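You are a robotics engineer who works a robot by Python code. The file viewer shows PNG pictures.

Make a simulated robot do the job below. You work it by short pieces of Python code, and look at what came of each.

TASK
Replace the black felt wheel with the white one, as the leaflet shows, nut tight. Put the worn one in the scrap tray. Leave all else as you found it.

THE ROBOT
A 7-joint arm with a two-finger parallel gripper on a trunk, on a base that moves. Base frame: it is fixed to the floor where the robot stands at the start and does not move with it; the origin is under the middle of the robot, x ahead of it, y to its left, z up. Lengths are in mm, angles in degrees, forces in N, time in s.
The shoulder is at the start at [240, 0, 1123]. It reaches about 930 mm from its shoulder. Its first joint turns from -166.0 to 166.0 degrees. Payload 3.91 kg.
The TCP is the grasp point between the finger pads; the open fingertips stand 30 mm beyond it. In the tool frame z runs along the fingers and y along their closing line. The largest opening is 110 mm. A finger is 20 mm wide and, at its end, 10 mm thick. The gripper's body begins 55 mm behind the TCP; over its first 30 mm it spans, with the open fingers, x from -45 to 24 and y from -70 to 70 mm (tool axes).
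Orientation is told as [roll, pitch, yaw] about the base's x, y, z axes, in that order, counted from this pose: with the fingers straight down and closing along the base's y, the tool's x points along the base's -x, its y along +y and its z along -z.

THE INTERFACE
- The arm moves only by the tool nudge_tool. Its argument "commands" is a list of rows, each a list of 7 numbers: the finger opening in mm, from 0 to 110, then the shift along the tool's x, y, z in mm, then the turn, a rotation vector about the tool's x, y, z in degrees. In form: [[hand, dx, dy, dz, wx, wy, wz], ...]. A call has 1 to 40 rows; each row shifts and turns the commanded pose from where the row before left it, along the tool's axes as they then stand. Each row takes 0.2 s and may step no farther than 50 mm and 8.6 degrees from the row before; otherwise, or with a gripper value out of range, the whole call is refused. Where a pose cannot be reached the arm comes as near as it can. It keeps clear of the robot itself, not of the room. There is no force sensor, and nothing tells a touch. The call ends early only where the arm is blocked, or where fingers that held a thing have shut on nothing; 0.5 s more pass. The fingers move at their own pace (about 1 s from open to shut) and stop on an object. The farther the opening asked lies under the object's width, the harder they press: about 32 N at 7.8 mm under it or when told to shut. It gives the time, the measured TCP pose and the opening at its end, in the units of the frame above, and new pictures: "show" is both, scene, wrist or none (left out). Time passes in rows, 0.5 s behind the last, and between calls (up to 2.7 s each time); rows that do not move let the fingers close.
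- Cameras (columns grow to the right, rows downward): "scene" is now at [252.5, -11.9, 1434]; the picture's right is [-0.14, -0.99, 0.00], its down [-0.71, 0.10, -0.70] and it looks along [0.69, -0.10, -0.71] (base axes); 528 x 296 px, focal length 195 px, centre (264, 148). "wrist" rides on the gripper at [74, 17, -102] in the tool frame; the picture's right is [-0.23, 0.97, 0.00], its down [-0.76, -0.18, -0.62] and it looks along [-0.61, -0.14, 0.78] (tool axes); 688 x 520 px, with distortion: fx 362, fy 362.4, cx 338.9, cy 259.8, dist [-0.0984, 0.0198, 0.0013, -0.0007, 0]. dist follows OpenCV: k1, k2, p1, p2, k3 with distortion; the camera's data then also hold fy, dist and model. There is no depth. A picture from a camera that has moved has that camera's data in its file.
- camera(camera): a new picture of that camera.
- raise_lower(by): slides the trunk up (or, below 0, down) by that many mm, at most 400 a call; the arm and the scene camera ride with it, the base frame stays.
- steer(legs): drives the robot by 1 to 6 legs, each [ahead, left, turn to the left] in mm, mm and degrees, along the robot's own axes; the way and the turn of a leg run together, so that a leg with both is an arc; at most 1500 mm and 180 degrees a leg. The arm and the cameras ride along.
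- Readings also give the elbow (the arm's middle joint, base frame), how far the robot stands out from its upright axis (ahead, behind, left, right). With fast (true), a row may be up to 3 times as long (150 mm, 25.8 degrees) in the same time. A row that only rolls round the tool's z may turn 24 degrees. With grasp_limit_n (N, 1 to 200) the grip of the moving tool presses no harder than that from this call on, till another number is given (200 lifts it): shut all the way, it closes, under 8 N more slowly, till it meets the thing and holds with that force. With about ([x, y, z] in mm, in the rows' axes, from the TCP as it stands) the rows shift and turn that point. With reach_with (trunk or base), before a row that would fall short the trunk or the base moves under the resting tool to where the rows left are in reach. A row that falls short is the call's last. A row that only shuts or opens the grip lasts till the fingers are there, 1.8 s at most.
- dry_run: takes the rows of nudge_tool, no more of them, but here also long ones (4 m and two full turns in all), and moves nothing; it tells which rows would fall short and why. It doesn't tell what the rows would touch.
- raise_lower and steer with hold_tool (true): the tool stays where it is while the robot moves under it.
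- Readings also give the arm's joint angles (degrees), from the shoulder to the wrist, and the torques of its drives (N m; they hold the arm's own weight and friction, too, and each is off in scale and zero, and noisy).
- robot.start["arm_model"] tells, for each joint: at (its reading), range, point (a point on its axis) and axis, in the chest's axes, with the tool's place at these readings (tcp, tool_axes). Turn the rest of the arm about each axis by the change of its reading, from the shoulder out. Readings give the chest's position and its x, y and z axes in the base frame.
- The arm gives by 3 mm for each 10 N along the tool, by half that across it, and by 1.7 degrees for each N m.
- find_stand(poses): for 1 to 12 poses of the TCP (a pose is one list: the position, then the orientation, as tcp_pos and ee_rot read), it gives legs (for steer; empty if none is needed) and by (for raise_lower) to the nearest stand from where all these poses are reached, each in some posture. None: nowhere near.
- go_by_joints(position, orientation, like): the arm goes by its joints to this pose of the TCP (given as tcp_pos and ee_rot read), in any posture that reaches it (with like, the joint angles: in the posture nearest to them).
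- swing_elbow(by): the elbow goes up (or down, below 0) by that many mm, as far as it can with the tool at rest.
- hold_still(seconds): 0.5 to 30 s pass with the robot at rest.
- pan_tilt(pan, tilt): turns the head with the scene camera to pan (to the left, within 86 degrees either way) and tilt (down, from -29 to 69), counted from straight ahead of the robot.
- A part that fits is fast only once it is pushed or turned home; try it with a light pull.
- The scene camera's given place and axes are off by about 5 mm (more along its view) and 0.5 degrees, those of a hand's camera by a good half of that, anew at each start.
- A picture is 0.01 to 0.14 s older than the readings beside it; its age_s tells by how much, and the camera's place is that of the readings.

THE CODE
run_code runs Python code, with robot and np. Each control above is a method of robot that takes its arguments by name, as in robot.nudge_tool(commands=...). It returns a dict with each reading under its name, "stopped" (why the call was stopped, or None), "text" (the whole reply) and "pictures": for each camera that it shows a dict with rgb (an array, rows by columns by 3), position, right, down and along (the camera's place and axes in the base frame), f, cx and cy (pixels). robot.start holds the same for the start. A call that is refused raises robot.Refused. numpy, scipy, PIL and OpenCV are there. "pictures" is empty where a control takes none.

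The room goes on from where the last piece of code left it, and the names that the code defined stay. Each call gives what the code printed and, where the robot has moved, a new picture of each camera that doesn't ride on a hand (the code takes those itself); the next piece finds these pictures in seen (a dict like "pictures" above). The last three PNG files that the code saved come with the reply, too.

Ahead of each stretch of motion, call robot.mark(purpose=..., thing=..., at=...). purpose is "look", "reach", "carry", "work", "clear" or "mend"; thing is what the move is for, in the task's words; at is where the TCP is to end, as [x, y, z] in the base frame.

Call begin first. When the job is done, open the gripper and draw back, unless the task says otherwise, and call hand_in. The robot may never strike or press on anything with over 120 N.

Request:
begin()

```text
The code runs in /workdir/runs/start0.
time: 0.0
tcp_pos: [447.3, -360.0, 1105.8]
ee_rot: [0.0, 0.1, -0.1]
finger_gap: 109.9
joint angles: [117.0, 98.3, -66.5, 112.9, 107.6, -107.9, 0.4]
joint torques: [-0.07, 12.81, 6.37, -1.74, 0.11, -0.08, -0.06]
elbow: [108.3, -330.9, 1189.8]
trunk travel left (down, up): [-638.0, 44.0]
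robot x, y, heading: [1.0, 0.4, -0.0]
stands out: [492.0, 340.0, 340.0, 432.0]
chest position: [139.9, -0.5, 1123.6]
chest axes: [[1.0, 0.0, 0.0], [0.0, 1.0, 0.0], [0.0, 0.0, 1.0]]
head pan, tilt: [-8.2, 45.6]
at 0 s; pictures: scene
```

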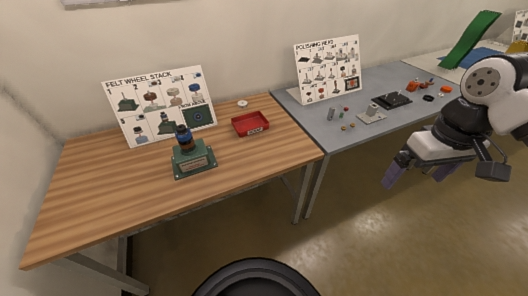

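```python
from PIL import Image
import cv2
print(robot.start.keys())
print(robot.start['text'])
print(robot.start['arm_model'])
s=robot.camera(camera='scene')
w=robot.camera(camera='wrist')
print(s['text']); print({k:v for k,v in s['pictures']['scene'].items() if k!='rgb'})
print({k:v for k,v in w['pictures']['wrist'].items() if k!='rgb'})
im=Image.fromarray(s['pictures']['scene']['rgb'])
im.resize((1584,888),Image.LANCZOS).save('s.png')
im.crop((90,50,290,200)).resize((1400,1050),Image.LANCZOS).save('s2.png')
Image.fromarray(w['pictures']['wrist']['rgb']).save('w.png')
```

```text
dict_keys(['stopped', 'text', 'time', 'tcp_pos', 'ee_rot', 'finger_gap', 'joint angles', 'joint torques', 'elbow', 'trunk travel left (down, up)', 'robot x, y, heading', 'stands out', 'chest position', 'chest axes', 'head pan, tilt', 'pictures', 'arm_model'])
time: 0.0
tcp_pos: [447.3, -360.0, 1105.8]
ee_rot: [0.0, 0.1, -0.1]
finger_gap: 109.9
joint angles: [117.0, 98.3, -66.5, 112.9, 107.6, -107.9, 0.4]
joint torques: [-0.07, 12.81, 6.37, -1.74, 0.11, -0.08, -0.06]
elbow: [108.3, -330.9, 1189.8]
trunk travel left (down, up): [-638.0, 44.0]
robot x, y, heading: [1.0, 0.4, -0.0]
stands out: [492.0, 340.0, 340.0, 432.0]
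chest position: [139.9, -0.5, 1123.6]
chest axes: [[1.0, 0.0, 0.0], [0.0, 1.0, 0.0], [0.0, 0.0, 1.0]]
head pan, tilt: [-8.2, 45.6]
{'at': [117.04, 98.33, -66.45, 112.89, 107.57, -107.91, 0.44], 'range': [[-164.0, 164.0], [-66.0, 124.0], [-147.0, 147.0], [2.0, 147.0], [-164.0, 164.0], [-115.0, 115.0], [-172.0, 172.0]], 'point': [[100.0, 0.0, 100.0], [100.0, 0.0, 0.0], [51.4, -95.2, 15.7], [-32.2, -330.2, 66.1], [74.4, -363.1, 111.7], [307.3, -361.5, 187.1], [307.3, -361.5, 117.1]], 'axis': [[0.0, 0.0, -1.0], [-0.8907, 0.4545, 0.0], [-0.4497, -0.8813, 0.1449], [-0.2955, 0.2999, 0.9071], [0.9514, 0.0064, 0.3078], [0.0068, -1.0, 0.0], [0.0002, 0.0, -1.0]], 'slides': [False, False, False, False, False, False, False], 'tcp': [307.3, -361.5, -17.9], 'tool_axes': [[-1.0, 0.0009, -0.0002], [0.0009, 1.0, 0.0], [0.0002, 0.0, -1.0]]}
taken
{'position': array([ 252.5,  -11.9, 1434. ]), 'right': array([-0.1433, -0.9897,  0.    ]), 'down': array([-0.7074,  0.1024, -0.6994]), 'along': array([ 0.6922, -0.1002, -0.7148]), 'f': 195.3, 'cx': 264.0, 'cy': 148.0, 'age_s': 0.017}
{'position': array([ 372.9, -343.9, 1207.2]), 'right': array([ 2.273e-01,  9.738e-01, -2.000e-04]), 'down': array([ 0.7607, -0.1774,  0.6244]), 'along': array([ 0.608 , -0.1422, -0.7811]), 'f': 362.0, 'cx': 338.9, 'cy': 259.8, 'fy': 362.4, 'dist': array([-0.0984,  0.0198,  0.0013, -0.0007,  0.    ]), 'model': 'radial', 'age_s': 0.045}
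at 0 s; pictures: s.png, s2.png, w.png
```

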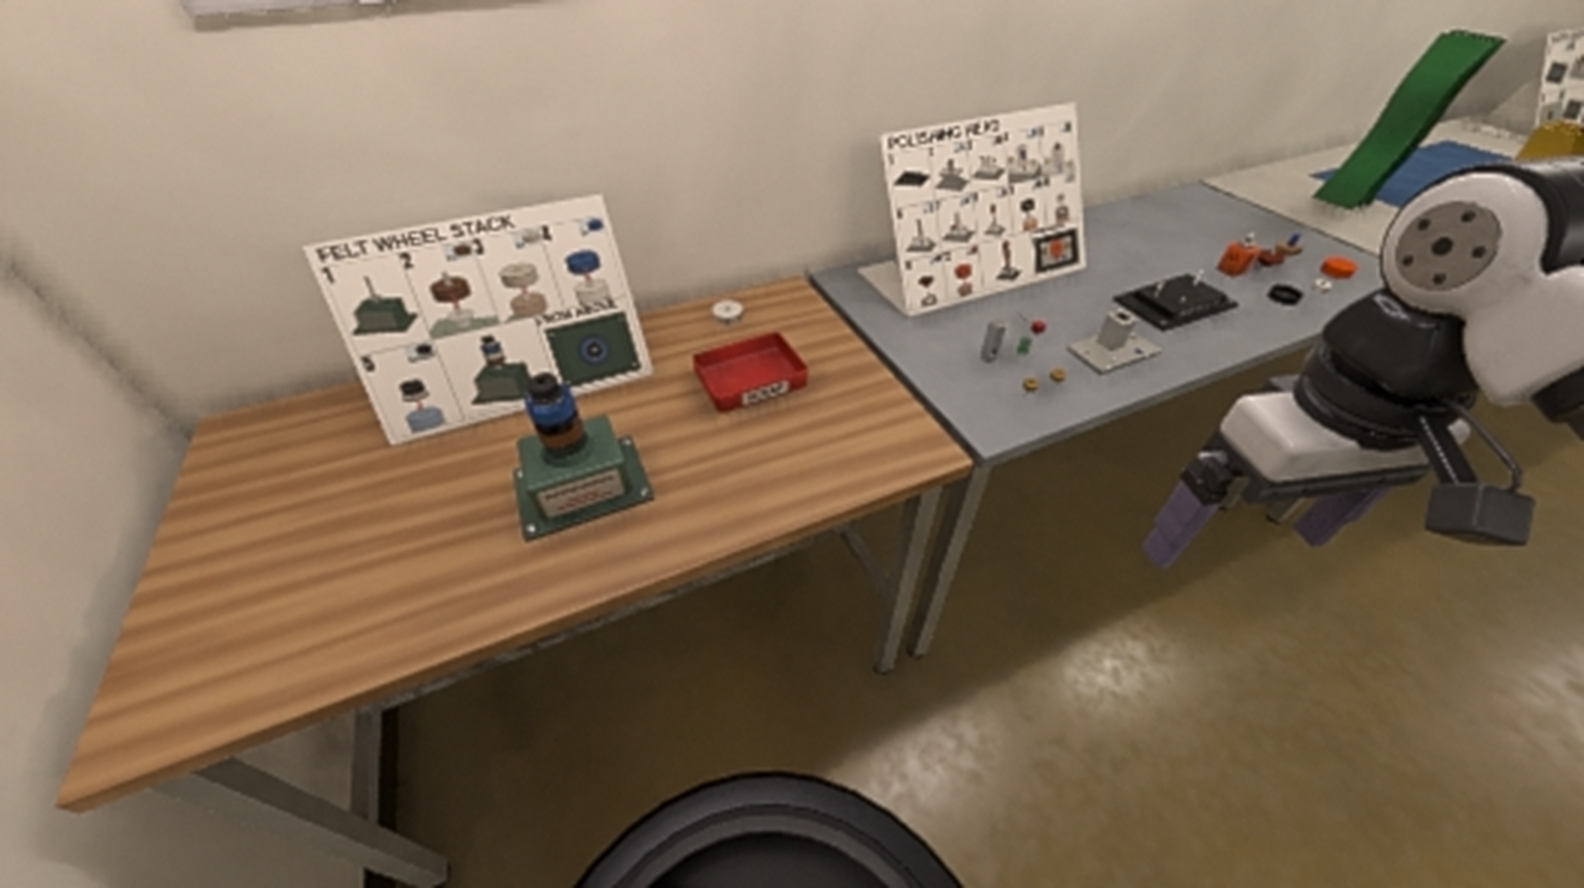

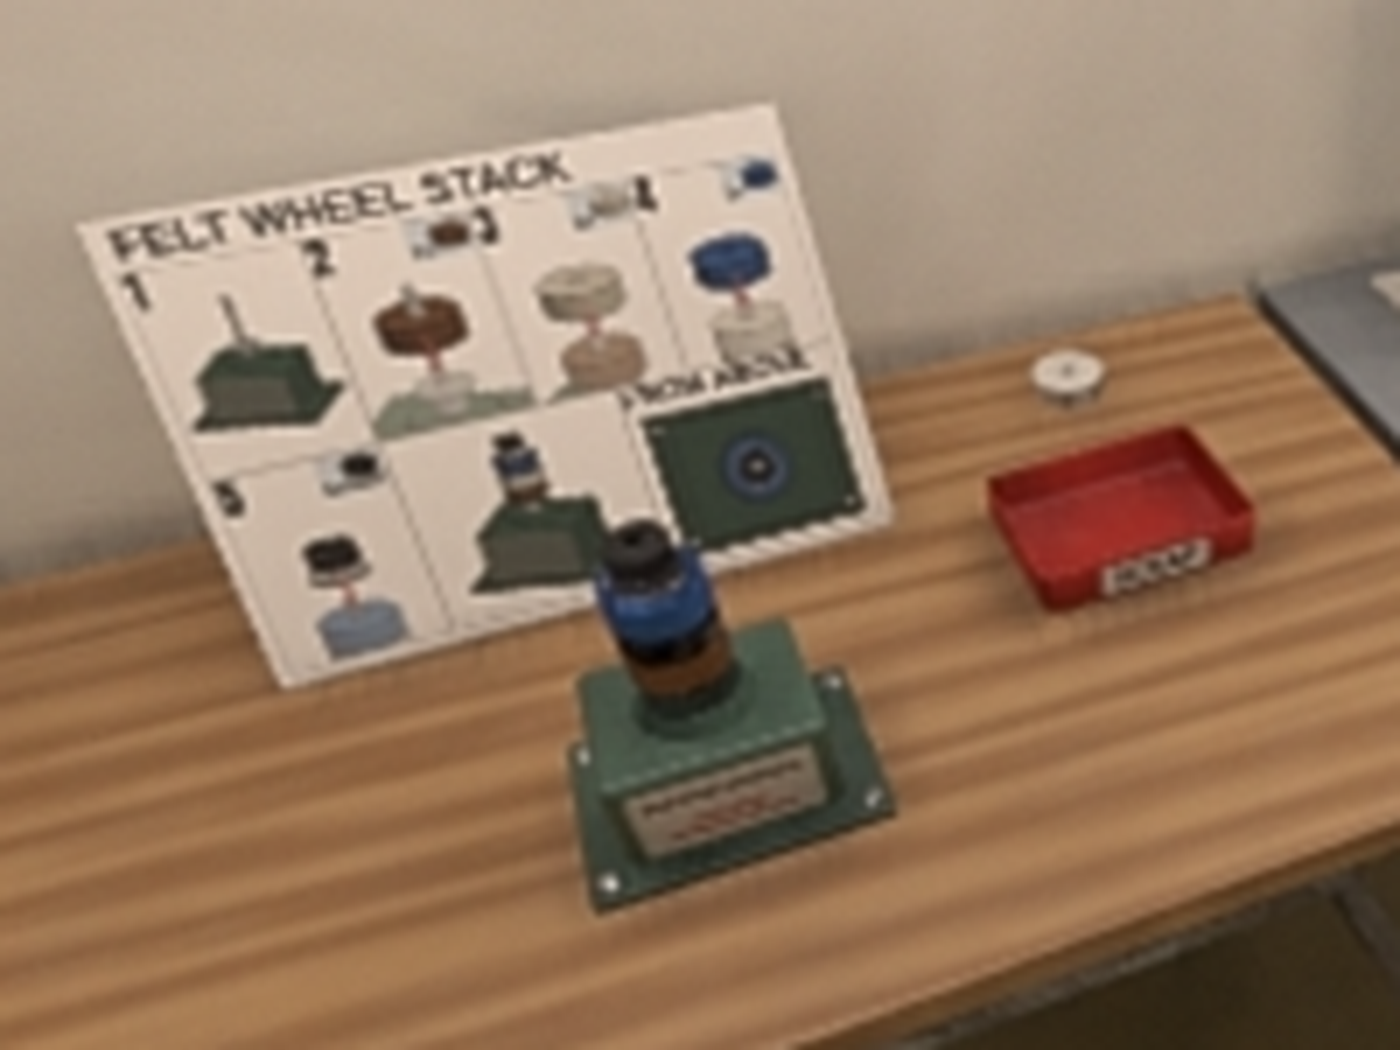

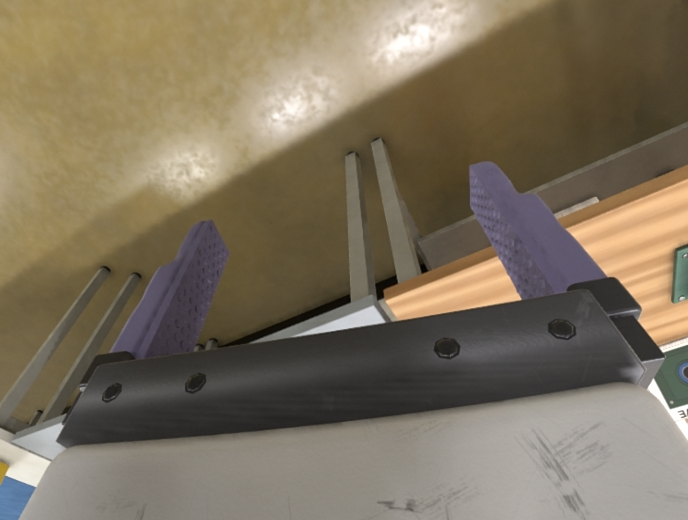

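```python
from scipy.spatial.transform import Rotation as Rot
def ray(p,u,v):
    if 'dist' in p:
        K=np.array([[p['f'],0,p['cx']],[0,p['fy'],p['cy']],[0,0,1]])
        x,y=cv2.undistortPointsIter(np.array([[[u,v]]],float),K,np.array(p['dist']),None,None,(3,100,1e-9))[0,0]
    else:
        x=(u-p['cx'])/p['f']; y=(v-p['cy'])/p['f']
    d=np.array(p['right'])*x+np.array(p['down'])*y+np.array(p['along'])
    return np.array(p['position'],float),d/np.linalg.norm(d)
def onz(p,u,v,z):
    o,d=ray(p,u,v); return o+d*(z-o[2])/d[2]
def tri(rs):
    A=np.zeros((3,3));b=np.zeros(3)
    for o,d in rs:
        M=np.eye(3)-np.outer(d,d);A+=M;b+=M@o
    X=np.linalg.solve(A,b)
    return X,[np.linalg.norm(np.cross(X-o,d)) for o,d in rs]
def proj(p,X):
    X=np.atleast_2d(np.array(X,float))-np.array(p['position'])
    c=np.stack([X@np.array(p['right']),X@np.array(p['down']),X@np.array(p['along'])],1)
    x=c[:,0]/c[:,2];y=c[:,1]/c[:,2]
    if 'dist' in p:
        k1,k2,p1,p2,k3=p['dist'];r2=x*x+y*y;f=1+k1*r2+k2*r2**2+k3*r2**3
        x,y=x*f+2*p1*x*y+p2*(r2+2*x*x),y*f+p1*(r2+2*y*y)+2*p2*x*y
    return np.stack([p['f']*x+p['cx'],p.get('fy',p['f'])*y+p['cy']],1)
S0=s['pictures']['scene'];W0=w['pictures']['wrist']
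np.set_printoptions(precision=1,suppress=True)
print(tri([ray(S0,970/3,461/3),ray(W0,384,291)]))
print(tri([ray(S0,885/3,672/3),ray(W0,378,139)]))
print(tri([ray(S0,90+895/7,50+812/7),ray(W0,676,248)]))
for z in (720,750,780):
  print(z)
  for n,(u,v) in dict(cornerR=(970,461),cornerL=(58,800),backR=(806,278),backL=(198,420),b1=(527,540),b2=(654,497),b3=(629,435),white=(728,316),tray1=(719,411),tray2=(806,386),leaf1=(392,444),leaf2=(652,374)).items():
    print(' ',n,onz(S0,u/3,v/3,z))
```

```text
(array([ 809.4, -367.4,  768.2]), [np.float64(9.288331853075757), np.float64(9.288331853075757)])
(array([ 806.4, -315.8,   54.7]), [np.float64(2.860089730461829), np.float64(2.860089730461758)])
(array([803.6, 107.9, 781.9]), [np.float64(1.4798150222571433), np.float64(1.4798150222569377)])
720
  cornerR [ 862.6 -398.4  720. ]
  cornerL [529.3 741.  720. ]
  backR [1481.4 -223.2  720. ]
  backL [1154.1  923.6  720. ]
  b1 [804.4 301.6 720. ]
  b2 [860.  118.6 720. ]
  b3 [1005.9  164.1  720. ]
  white [1348.1  -30.3  720. ]
  tray1 [1045.2    6.4  720. ]
  tray2 [1091.7 -160.1  720. ]
  leaf1 [1041.6  562.9  720. ]
  leaf2 [1169.8  128.4  720. ]
750
  cornerR [ 837.  -382.1  750. ]
  cornerL [517.7 709.4 750. ]
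  backR [1429.7 -214.3  750. ]
  backL [1116.2  884.3  750. ]
  b1 [781.2 288.5 750. ]
  b2 [834.4 113.1 750. ]
  b3 [974.3 156.7 750. ]
  white [1302.1  -29.5  750. ]
  tray1 [1011.9    5.7  750. ]
  tray2 [1056.5 -153.9  750. ]
  leaf1 [1008.5  538.8  750. ]
  leaf2 [1131.2  122.5  750. ]
780
  cornerR [ 811.3 -365.9  780. ]
  cornerL [506.1 677.7 780. ]
  backR [1378.1 -205.4  780. ]
  backL [1078.4  845.   780. ]
  b1 [758.  275.3 780. ]
  b2 [808.9 107.6 780. ]
  b3 [942.6 149.3 780. ]
  white [1256.1  -28.7  780. ]
  tray1 [978.6   4.9 780. ]
  tray2 [1021.2 -147.6  780. ]
  leaf1 [975.3 514.6 780. ]
  leaf2 [1092.7  116.6  780. ]
at 0 s; pictures: none, as the robot has not moved
```

```python
robot.mark(purpose='reach',thing='nut on the felt wheel stack',at=[888,-376,1106])
r=robot.steer(legs=[[335,-200,16.3]])
print(r['text'])
S1=r['pictures']['scene']
def up(p,box=None,k=3,name='a.png',rot=False):
    im=Image.fromarray(p['rgb'])
    if box: im=im.crop(box)
    im=im.resize((int(im.width*k),int(im.height*k)),Image.BICUBIC)
    if rot: im=im.rotate(180)
    im.save(name)
up(S1,name='s.png')
W1=robot.camera(camera='wrist')['pictures']['wrist']
up(W1,k=2,name='w.png')
```

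```text
time: 3.6
tcp_pos: [889.6, -376.8, 1105.1]
ee_rot: [0.0, 0.0, 16.0]
finger_gap: 109.9
joint angles: [114.3, 92.7, -62.6, 112.9, 104.0, -113.9, 2.3]
joint torques: [-0.11, 12.85, 6.19, -1.28, 0.15, -0.07, -0.08]
elbow: [568.9, -445.6, 1155.8]
trunk travel left (down, up): [-639.0, 44.0]
robot x, y, heading: [357.9, -152.3, 16.1]
stands out: [493.0, 340.0, 340.0, 432.0]
chest position: [495.4, -113.8, 1123.9]
chest axes: [[0.9611, 0.2762, -0.0003], [-0.2762, 0.9611, 0.0001], [0.0003, 0.0, 1.0]]
head pan, tilt: [-8.2, 45.6]
at 4 s; pictures: scene, s.png, w.png
```

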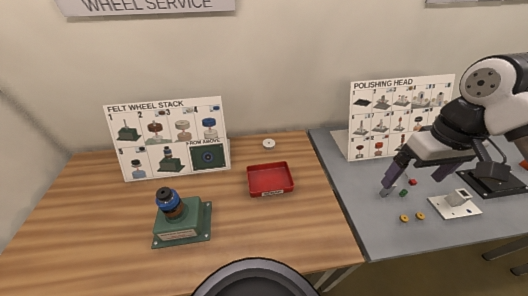

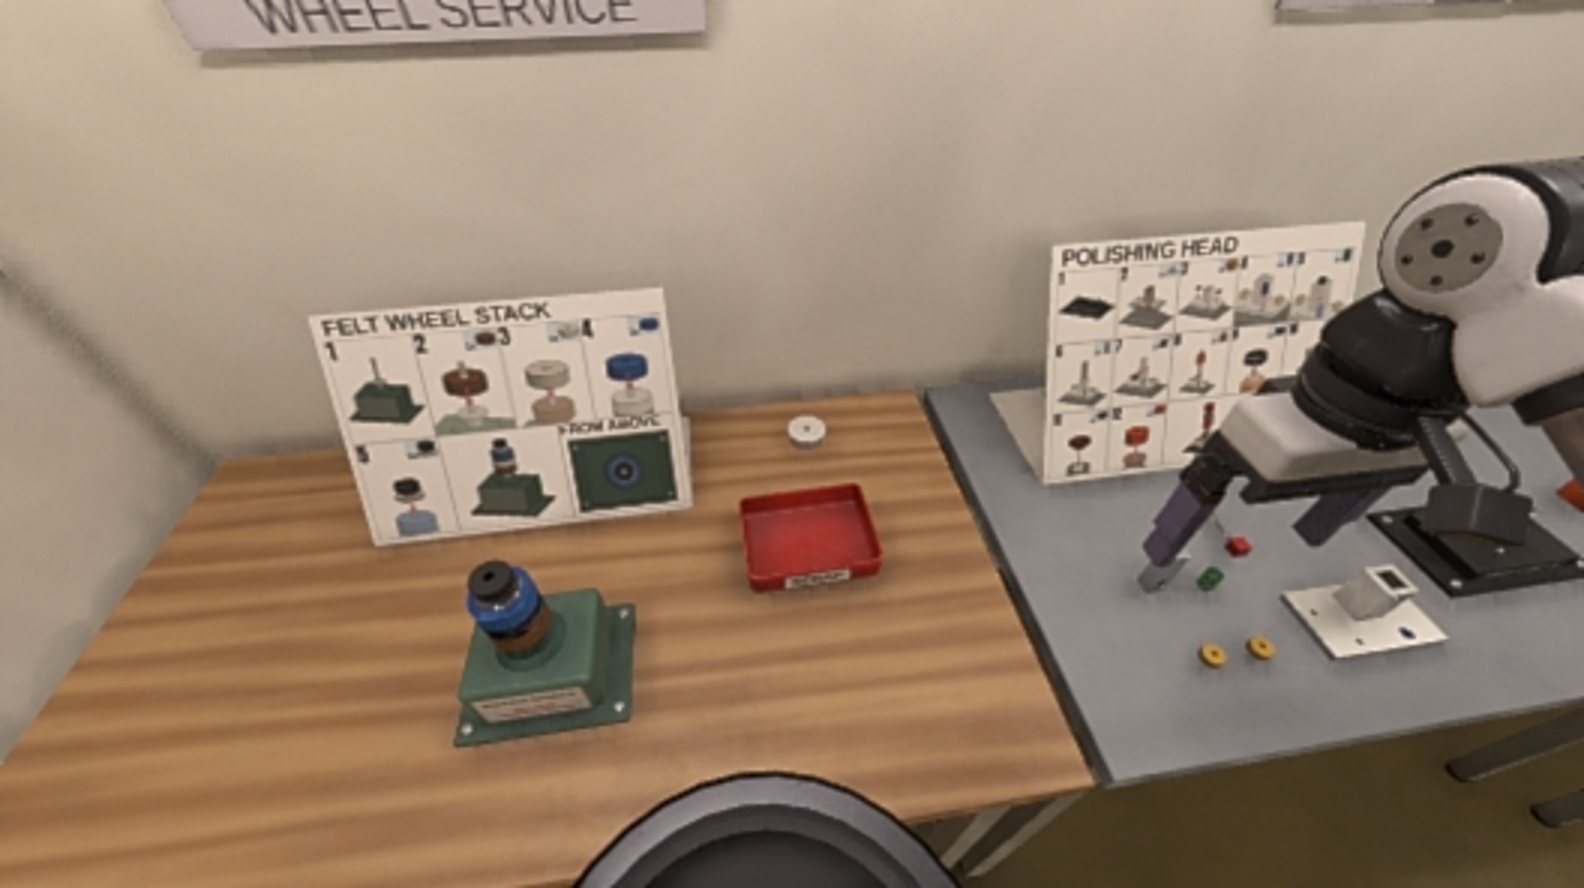

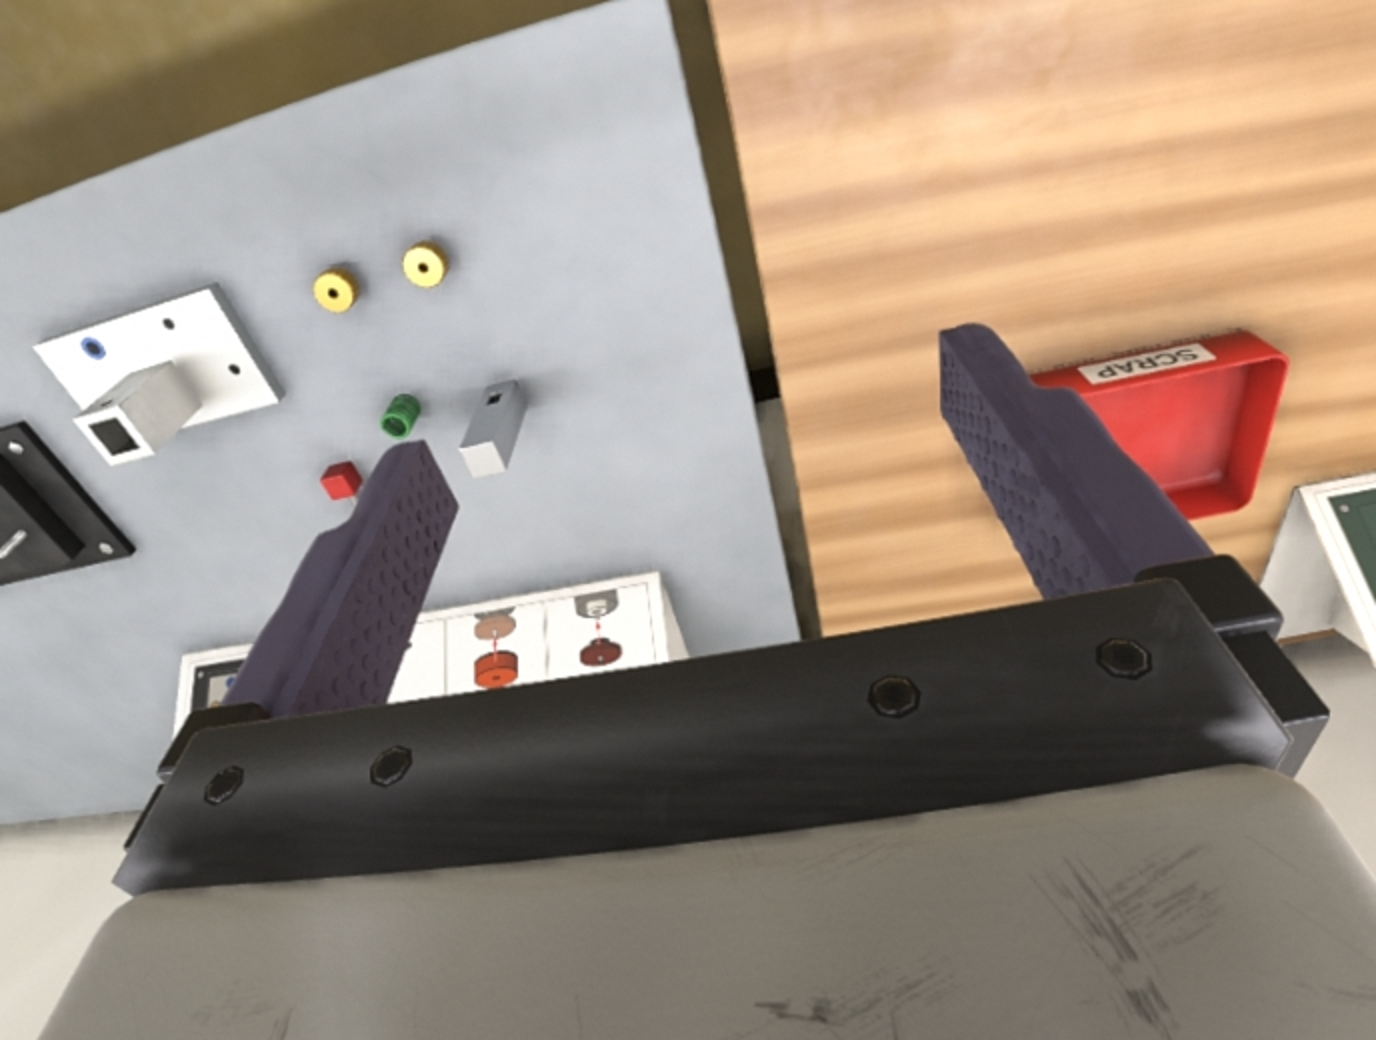

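```python
def T(a,b): return tri([ray(S0,a[0]/3-.33,a[1]/3-.33),ray(S1,b[0]/3-.33,b[1]/3-.33)])
for n,(a,b) in dict(nut=((543,382),(491,576)),white=((728,310),(806,429)),bolt1=((531,529),(466,730)),bolt2=((645,492),(620,708)),bolt3=((627,442),(624,613)),cornerR=((970,461),(1092,779)),backR=((806,278),(917,392)),leaf1=((392,444),(377,545)),leaf2=((652,374),(692,507)),leafTL=((303,247),(309,316)),leafTR=((602,195),(662,289)),trayBR=((779,333),(860,484)),trayBL=((693,356),(740,498))).items():
    print(n,T(a,b))
print(tri([ray(S1,1212/3,654/3),ray(W1,423/2,267/2)]))
print(tri([ray(S1,1260/3,647/3),ray(W1,333/2,292/2)]))
print(tri([ray(S1,1046/3,484/3),ray(W1,659/2,573/2)]))
print(tri([ray(S1,818/3,579/3),ray(W1,1147/2,364/2)]))
acc=np.mean([robot.camera(camera='scene')['pictures']['scene']['rgb'].astype(float) for i in range(8)],0)
up(dict(rgb=acc.astype(np.uint8)),box=(95,90,305,255),k=7,name='s.png')
```

```text
nut (array([852.5, 213.9, 972.1]), [np.float64(1.1174050054840758), np.float64(1.1174050054842228)])
white (array([1268.7,  -26.4,  789.1]), [np.float64(1.978050239058307), np.float64(1.978050239058234)])
bolt1 (array([773.6, 273.1, 786.3]), [np.float64(1.2070123642224693), np.float64(1.2070123642224668)])
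bolt2 (array([817.4, 121.5, 786. ]), [np.float64(0.643923858107267), np.float64(0.6439238581071918)])
bolt3 (array([925.3, 153.7, 785.4]), [np.float64(1.8037489971386589), np.float64(1.8037489971385512)])
cornerR (array([ 819.4, -370.1,  773.2]), [np.float64(1.1316421910972025), np.float64(1.1316421910971826)])
backR (array([1417.9, -207. ,  760.3]), [np.float64(2.9217379404051296), np.float64(2.9217379404049906)])
leaf1 (array([979.9, 518.8, 778.7]), [np.float64(0.7393839435601269), np.float64(0.7393839435600283)])
leaf2 (array([1105.4,  119.8,  772.5]), [np.float64(0.10891618911614492), np.float64(0.10891618911613228)])
leafTL (array([1126.6,  564.8, 1037.2]), [np.float64(1.1950795365012397), np.float64(1.1950795365018791)])
leafTR (array([1237.8,  158.3, 1041. ]), [np.float64(1.4989434359746483), np.float64(1.4989434359746356)])
trayBR (array([1154.1, -115.7,  803.6]), [np.float64(0.5365842793087184), np.float64(0.5365842793087717)])
trayBL (array([1101.6,   44.7,  808.2]), [np.float64(2.1282390785364997), np.float64(2.128239078536389)])
(array([ 956.8, -516.8,  806.3]), [np.float64(1.5735976622829526), np.float64(1.5735976622831038)])
(array([ 972.5, -572.3,  806.9]), [np.float64(1.8117122743498872), np.float64(1.8117122743499632)])
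(array([1184.1, -374.9,  807.5]), [np.float64(0.4287555933582808), np.float64(0.42875559335833896)])
(array([993. , -73.8, 804.1]), [np.float64(0.8616147034172571), np.float64(0.8616147034175747)])
at 4 s; pictures: s.png
```

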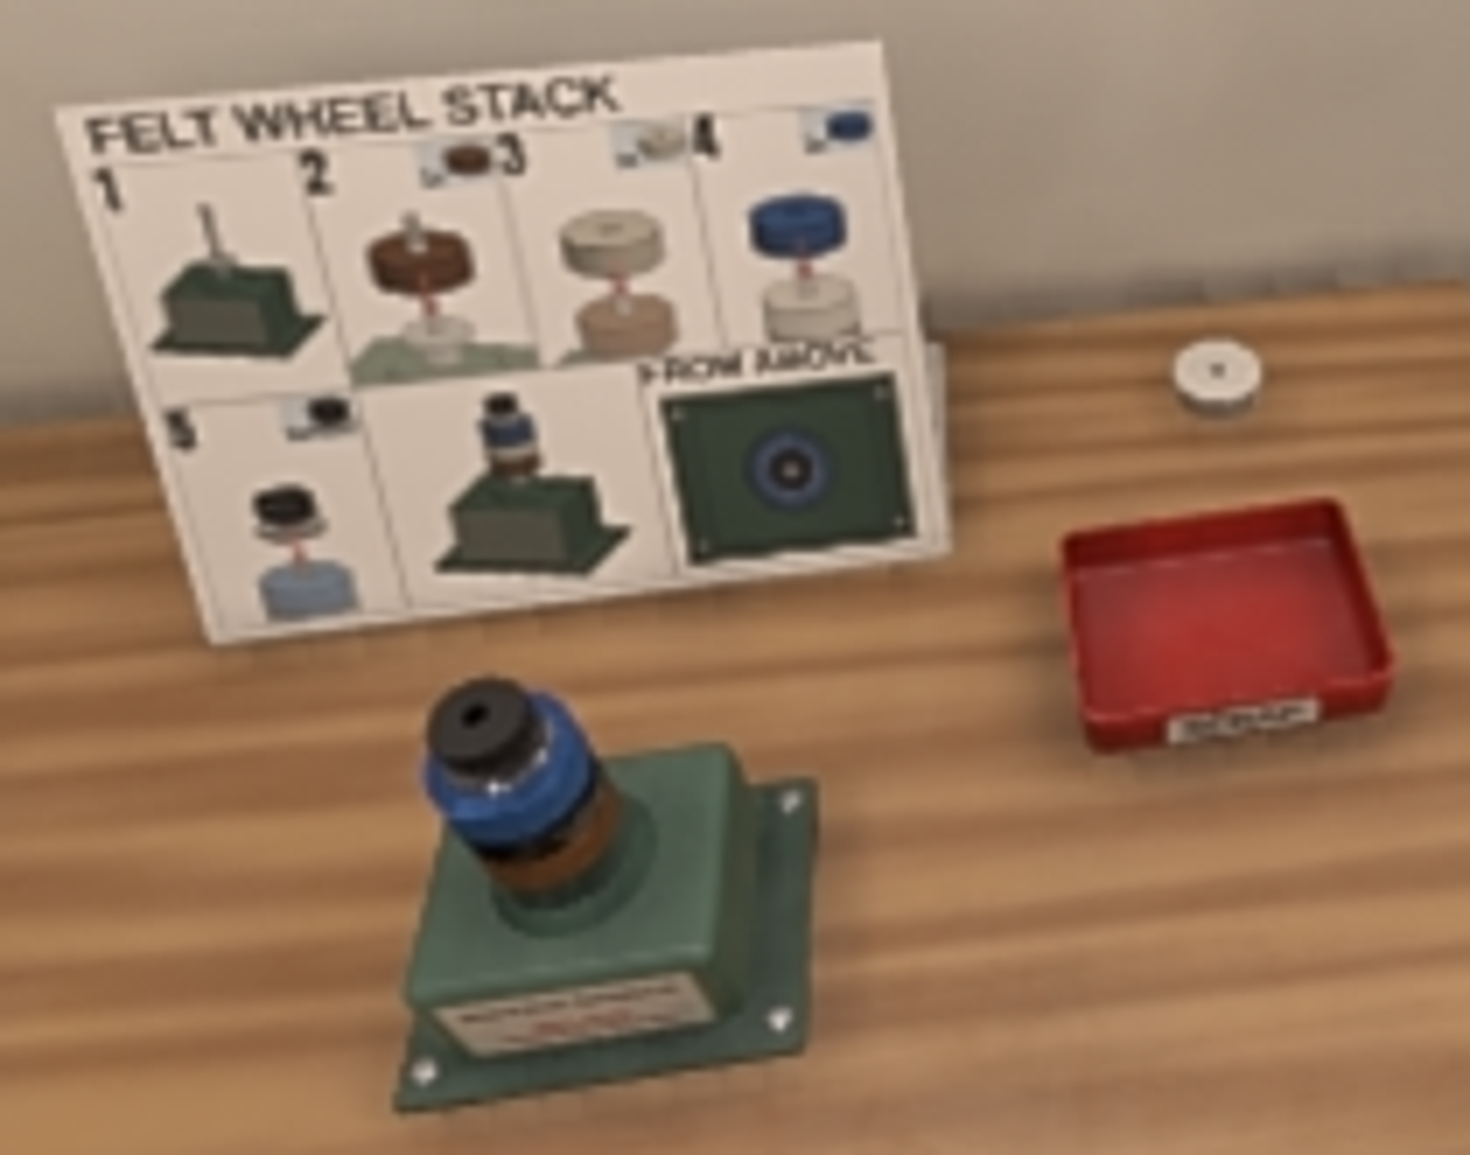

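```python
from scipy.spatial.transform import Slerp
R0=np.diag([-1.,1,-1])
def RR(roll,pitch,yaw): return Rot.from_euler('xyz',[roll,pitch,yaw],degrees=True).as_matrix()@R0
def RY(y): return RR(0,0,y)
H=np.radians(16.1); U=np.array([np.cos(H),np.sin(H),0]); V=np.array([-np.sin(H),np.cos(H),0]); Z=np.array([0,0,1.])
def uv(u,v,z): return U*u+V*v+Z*z
last=r
def pose(r=None):
    r=r or last
    return np.array(r['tcp_pos'],float),np.array(r['ee_rot'],float)
def rows_from(states):
    rows=[]
    for a,b in zip(states[:-1],states[1:]):
        Ra=RR(*a[3:6]);Rb=RR(*b[3:6])
        rows.append([float(np.clip(b[6],0,110))]+list(map(float,Ra.T@(b[:3]-a[:3])))+list(map(float,Rot.from_matrix(Ra.T@Rb).as_rotvec(degrees=True))))
    return rows
def plan(wps,step=42,ang=8,blend=40,acc=14):
    # wps: list of [x,y,z,roll,pitch,yaw,hand]; rounded corners, eased ends
    W=[np.array(w,float) for w in wps]
    def dist(a,b): return max(np.linalg.norm(b[:3]-a[:3]),np.linalg.norm(b[3:6]-a[3:6])*step/ang,1e-6)
    P=[W[0]]
    for i in range(1,len(W)-1):
        a,b,c=W[i-1],W[i],W[i+1]
        bl=blend[i-1] if isinstance(blend,(list,tuple)) else blend
        p=b+(a-b)*min(.5,bl/dist(a,b));q=b+(c-b)*min(.5,bl/dist(b,c))
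        for t in np.linspace(0,1,15): P.append((1-t)**2*p+2*t*(1-t)*b+t*t*q)
    P.append(W[-1]);P=np.array(P)
    S=np.r_[0,np.cumsum([dist(a,b) for a,b in zip(P[:-1],P[1:])])]
    n=1
    while True:
        v=np.minimum(step,np.minimum(np.arange(1,n+1),np.arange(n,0,-1))*min(acc,step))
        if v.sum()>=S[-1]: break
        n+=1
    s=np.r_[0,np.cumsum(v)]*S[-1]/v.sum()
    return np.stack([np.interp(s,S,P[:,k]) for k in range(7)],1)
cmd=np.r_[pose()[0],pose()[1],110.]
PICS=[]
def brief(r):
    print({k:r[k] for k in ('stopped','time','tcp_pos','ee_rot','finger_gap','joint angles','joint torques','elbow','chest position')})
def run(states,show='wrist',**kw):
    global last,cmd
    r=robot.nudge_tool(commands=rows_from(states),show=show,**kw)
    last=r;cmd=np.array(states[-1],float);brief(r)
    if r['stopped']: print(r['text'])
    print(' cmd',cmd,' err',np.array(r['tcp_pos'])-cmd[:3])
    if 'wrist' in r['pictures']:
        p=r['pictures']['wrist'];p['tcp']=np.array(r['tcp_pos']);p['rot']=np.array(r['ee_rot']);p['gap']=r['finger_gap'];PICS.append(p)
    return r
def go(wps,show='wrist',kw={},**k): return run(plan([cmd]+list(wps),**k),show,**kw)
def dry(wps,**k):
    rows=rows_from(plan([cmd]+list(wps),**k));print(len(rows),robot.dry_run(commands=rows)['text'])
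print(np.array([852.5,213.9,0])@U,np.array([852.5,213.9,0])@V)
A=np.r_[uv(785,-75,965),0,-30,25,80]
dry([np.r_[uv(830,-300,1050),0,-12,20,95],A],blend=120)
print(robot.find_stand(poses=[[1262,-26,812,0,0,16],[852,214,980,0,0,16]])['text'])
robot.mark(purpose='look',thing='leaflet and sign over the bench',at=list(cmd[:3]))
r=robot.pan_tilt(pan=14,tilt=34);print(r['text'])
S2=r['pictures']['scene'];up(S2,name='s.png')
```

```text
878.3818332607275 -30.900080865967713
16 would fall short: row 9, 10, 11, 12, 13, 14, 15, 16 (row 9: joint 4 at its end (1 is at the shoulder); short by 17.0 mm and 1.0 degrees; the last pose is in reach with the trunk moved by -200.0 mm; with reach_with the robot looks for a place from which the rows are in reach)
legs: [[150.0, 0.0, 0.0]]
by: 0.0
time: 4.9
tcp_pos: [889.8, -376.8, 1105.3]
ee_rot: [0.0, 0.0, 16.0]
finger_gap: 109.9
joint angles: [114.3, 92.7, -62.6, 112.9, 104.0, -113.9, 2.3]
joint torques: [-0.02, 13.28, 6.19, -1.47, 0.14, -0.06, -0.07]
elbow: [566.1, -447.6, 1156.1]
trunk travel left (down, up): [-639.0, 44.0]
robot x, y, heading: [358.3, -152.4, 16.1]
stands out: [492.0, 340.0, 340.0, 431.0]
chest position: [495.6, -113.9, 1123.9]
chest axes: [[0.9611, 0.2763, 0.0], [-0.2763, 0.9611, 0.0], [0.0, 0.0, 1.0]]
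head pan, tilt: [14.0, 33.9]
at 5 s; pictures: scene, s.png
```

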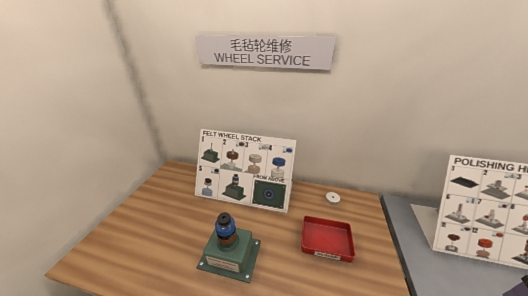

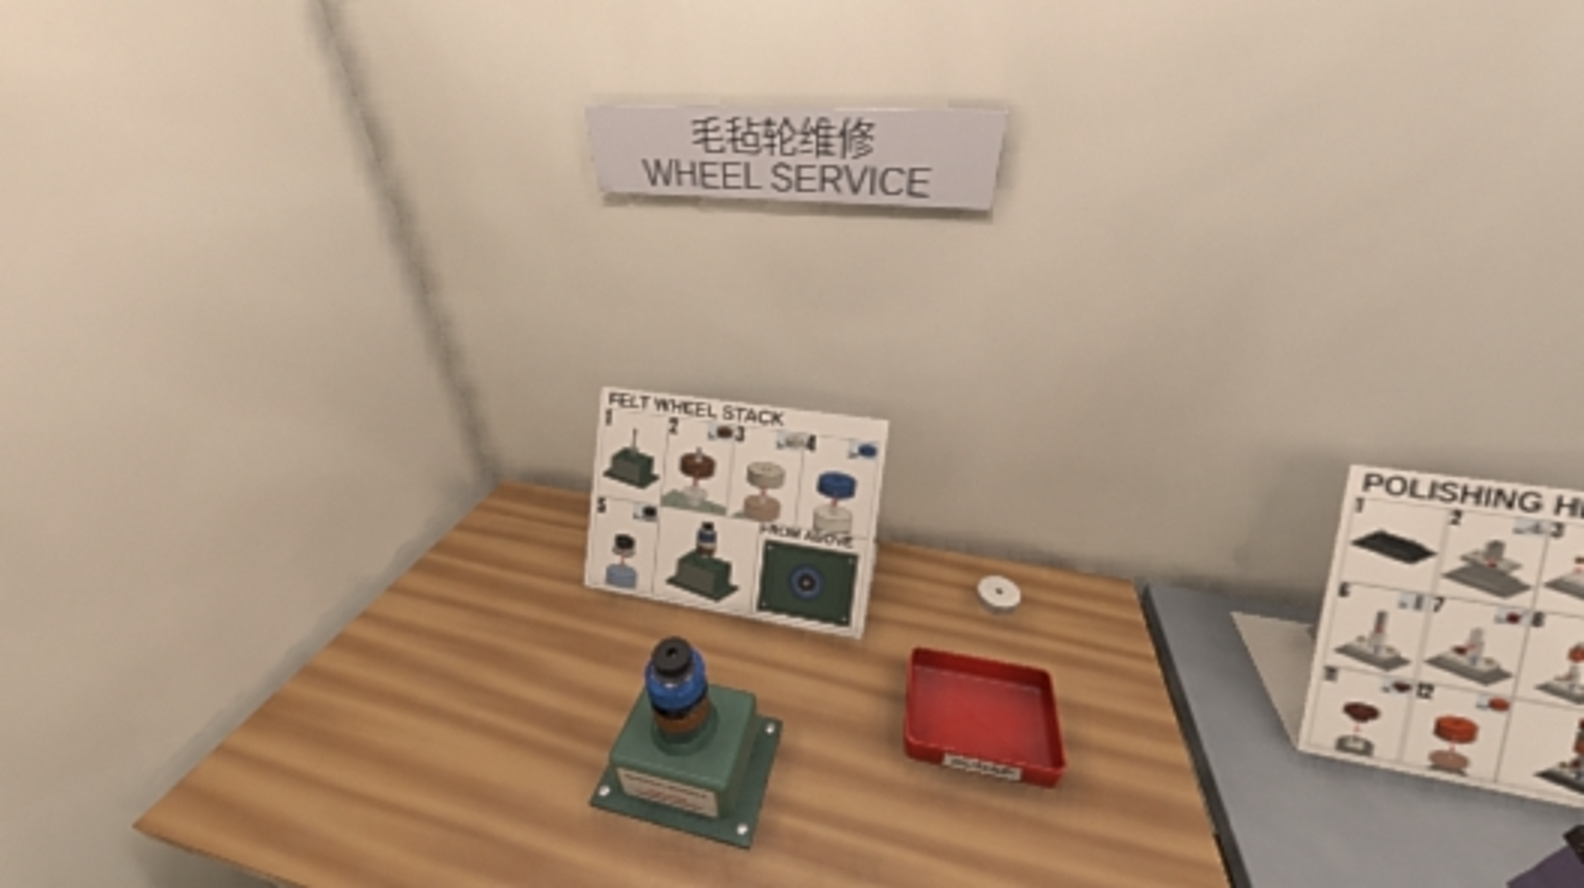

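```python
AM=robot.start['arm_model']
def fk(q):
    Rm=np.eye(3);t=np.zeros(3);pts=[];axs=[]
    for i in range(7):
        p=np.array(AM['point'][i]);a=np.array(AM['axis'][i]);a=a/np.linalg.norm(a)
        pts.append(Rm@p+t);axs.append(Rm@a)
        Q=Rot.from_rotvec(a*np.radians(q[i]-AM['at'][i])).as_matrix()
        t=t+Rm@(p-Q@p);Rm=Rm@Q
    return Rm@np.array(AM['tcp'])+t,Rm@np.array(AM['tool_axes']).T,np.array(pts),np.array(axs)
for j4 in (2,15,30,60,113,147):
    q=list(AM['at']);q[3]=j4;P=fk(q)[2];print(j4,np.linalg.norm(P[5]-P[1]))
dry([[1262,-26,900,0,0,16,90],[1262,-26,810,0,0,16,90]])
dry([[852,214,1030,0,0,16,90],[852,214,950,0,0,16,90]])
for u,v,z,p,y in [(785,-30,965,-28,16),(785,0,960,-28,16),(790,-40,965,-22,20)]:
    dry([np.r_[uv(880,-300,1060),0,-5,16,95],np.r_[uv(u,v,z),0,p,y,80]],blend=120)
```

```text
2 721.2216821595333
15 723.144851206484
30 713.8158943927831
60 658.8858162693313
113 456.2564569714252
147 272.13636554989614
18 every row is in reach
18 every row is in reach
17 would fall short: row 12, 13, 14, 15, 16, 17 (row 12: joint 4 at its end (1 is at the shoulder); short by 11.0 mm and 1.0 degrees; the last pose is in reach with the trunk moved by -100.0 mm; with reach_with the robot looks for a place from which the rows are in reach)
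18 would fall short: row 13, 14, 15, 16, 17 (row 13: joint 4 at its end (1 is at the shoulder); short by 21.0 mm and 2.0 degrees; another posture of the arm reaches the last pose; with reach_with the robot looks for a place from which the rows are in reach)
17 would fall short: row 13, 14, 15, 16 (row 13: joint 4 at its end (1 is at the shoulder); short by 21.0 mm and 2.0 degrees; the last pose is in reach with the trunk moved by -50.0 mm; with reach_with the robot looks for a place from which the rows are in reach)
at 5 s; pictures: scene
```

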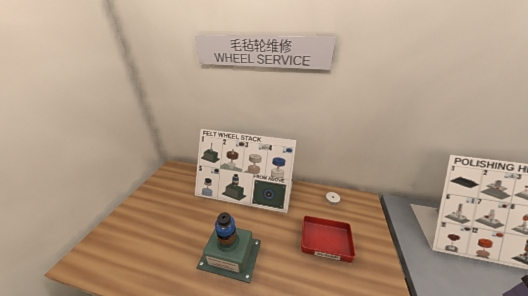

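```python
wps=[np.r_[uv(860,-250,1065),0,-5,16,95],np.r_[uv(800,-45,1022),0,-12,16,76]]
rows=rows_from(plan([cmd]+wps,blend=120));t=robot.dry_run(commands=rows)['text'];print(t)
if 'every row' in t:
    robot.mark(purpose='reach',thing='nut',at=list(wps[-1][:3]))
    go(wps,blend=120)
    up(PICS[-1],k=2,name='w.png',rot=True)
```

```text
every row is in reach
{'stopped': None, 'time': 8.6, 'tcp_pos': [780.8, 179.2, 1021.2], 'ee_rot': [-0.2, -12.0, 16.3], 'finger_gap': 76.0, 'joint angles': [31.2, 109.1, -76.7, 140.3, 101.1, -87.9, 110.7], 'joint torques': [0.57, 9.33, 5.16, -2.75, -0.13, -0.04, -0.12], 'elbow': [926.2, -142.3, 1249.0], 'chest position': [495.5, -113.8, 1124.0]}
 cmd [ 781.1  178.6 1022.     0.   -12.    16.    76. ]  err [-0.3  0.6 -0.8]
at 9 s; pictures: scene, w.png
```

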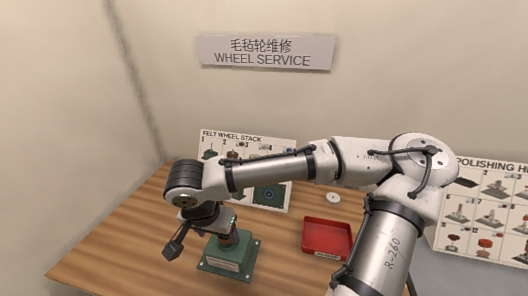

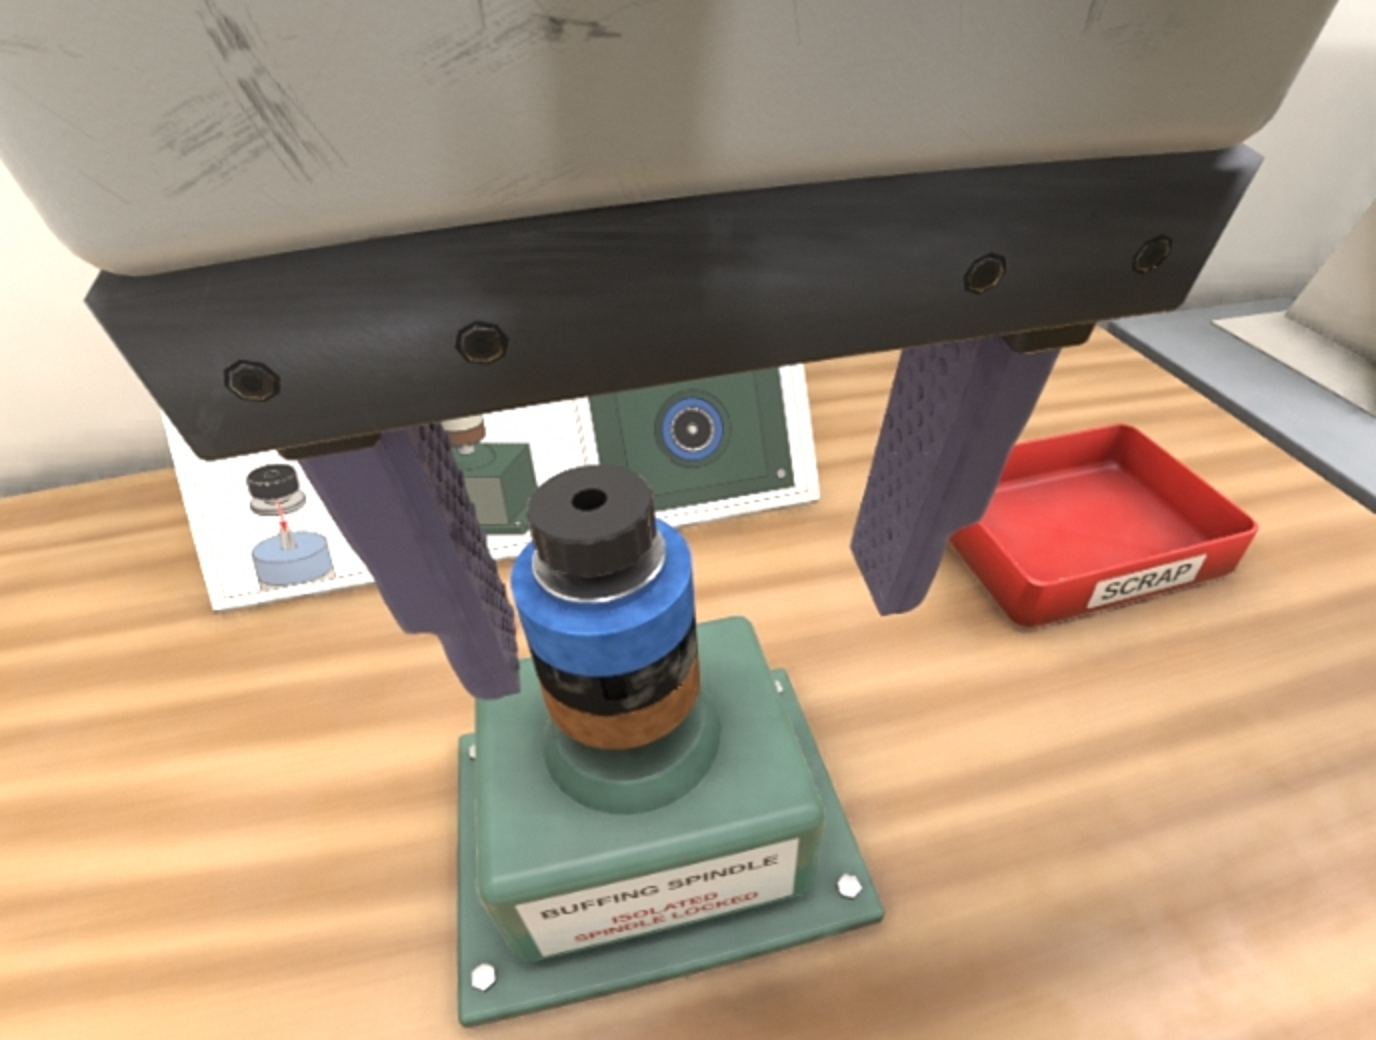

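```python
from PIL import ImageDraw
def zoom(p,box,k=6,name='z.png',curves=(),pts=(),gamma=1.0,grid=10):
    a=p['rgb']
    if gamma!=1: a=(255*(a/255.)**gamma).astype(np.uint8)
    im=Image.fromarray(a).crop(box);im=im.resize((im.width*k,im.height*k),Image.BICUBIC);d=ImageDraw.Draw(im)
    f=lambda u,v:((u-box[0]+.5)*k,(v-box[1]+.5)*k)
    for u in range(-(-box[0]//grid)*grid,box[2],grid):
        x,_=f(u,0);d.line([x,0,x,8],fill=(0,255,255));d.text((x+2,8),str(u),fill=(0,255,255))
    for v in range(-(-box[1]//grid)*grid,box[3],grid):
        _,y=f(0,v);d.line([0,y,8,y],fill=(0,255,255));d.text((10,y-5),str(v),fill=(0,255,255))
    for c in curves:
        for q in c:
            x,y=f(*q);d.ellipse([x-1,y-1,x+1,y+1],fill=(0,255,0))
    for q in pts:
        x,y=f(*q);d.ellipse([x-2,y-2,x+2,y+2],fill=(255,0,0))
    im.save(name)
def circ(c,r,n=48,R=np.eye(3)):
    t=np.linspace(0,2*np.pi,n,endpoint=False);return np.array(c)+(np.stack([np.cos(t),np.sin(t),0*t],1)*r)@R.T
def toolpts(p,L): return p['tcp']+np.array(L,float)@RR(*p['rot']).T
P0=PICS[0]
Rt=RR(*P0['rot'])
np.set_printoptions(precision=3,suppress=True)
print(Rt.T@(P0['position']-P0['tcp']),Rt.T@P0['right'],Rt.T@P0['down'],Rt.T@P0['along'])
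def fing(g): return [[x,y*g/2,z] for x in(-10,10) for y in(-1,1) for z in (30,20,10,0,-10,-20)]
print(tri([ray(S0,543/3-.33,382/3-.33),ray(S1,491/3-.33,576/3-.33),ray(S2,672/3-.33,653/3-.33),ray(P0,687.5-590/2,519.5-499/2)]))
zoom(P0,(230,130,550,350),k=5,pts=proj(P0,toolpts(P0,fing(76))),gamma=.7,grid=20)
W1['tcp']=np.array([889.6,-376.8,1105.1]);W1['rot']=np.array([0,0,16.])
zoom(W1,(130,140,600,370),k=3,pts=proj(W1,toolpts(W1,fing(110))),gamma=.7,grid=20,name='z2.png')
```

```text
[  72.597   19.458 -102.705] [-0.228  0.974  0.002] [-0.763 -0.178 -0.621] [-0.605 -0.143  0.783]
(array([853.484, 216.81 , 972.189]), [np.float64(3.6942708471751824), np.float64(1.3379534477651875), np.float64(1.5641069752430372), np.float64(3.657377401968837)])
at 9 s; pictures: z.png, z2.png
```

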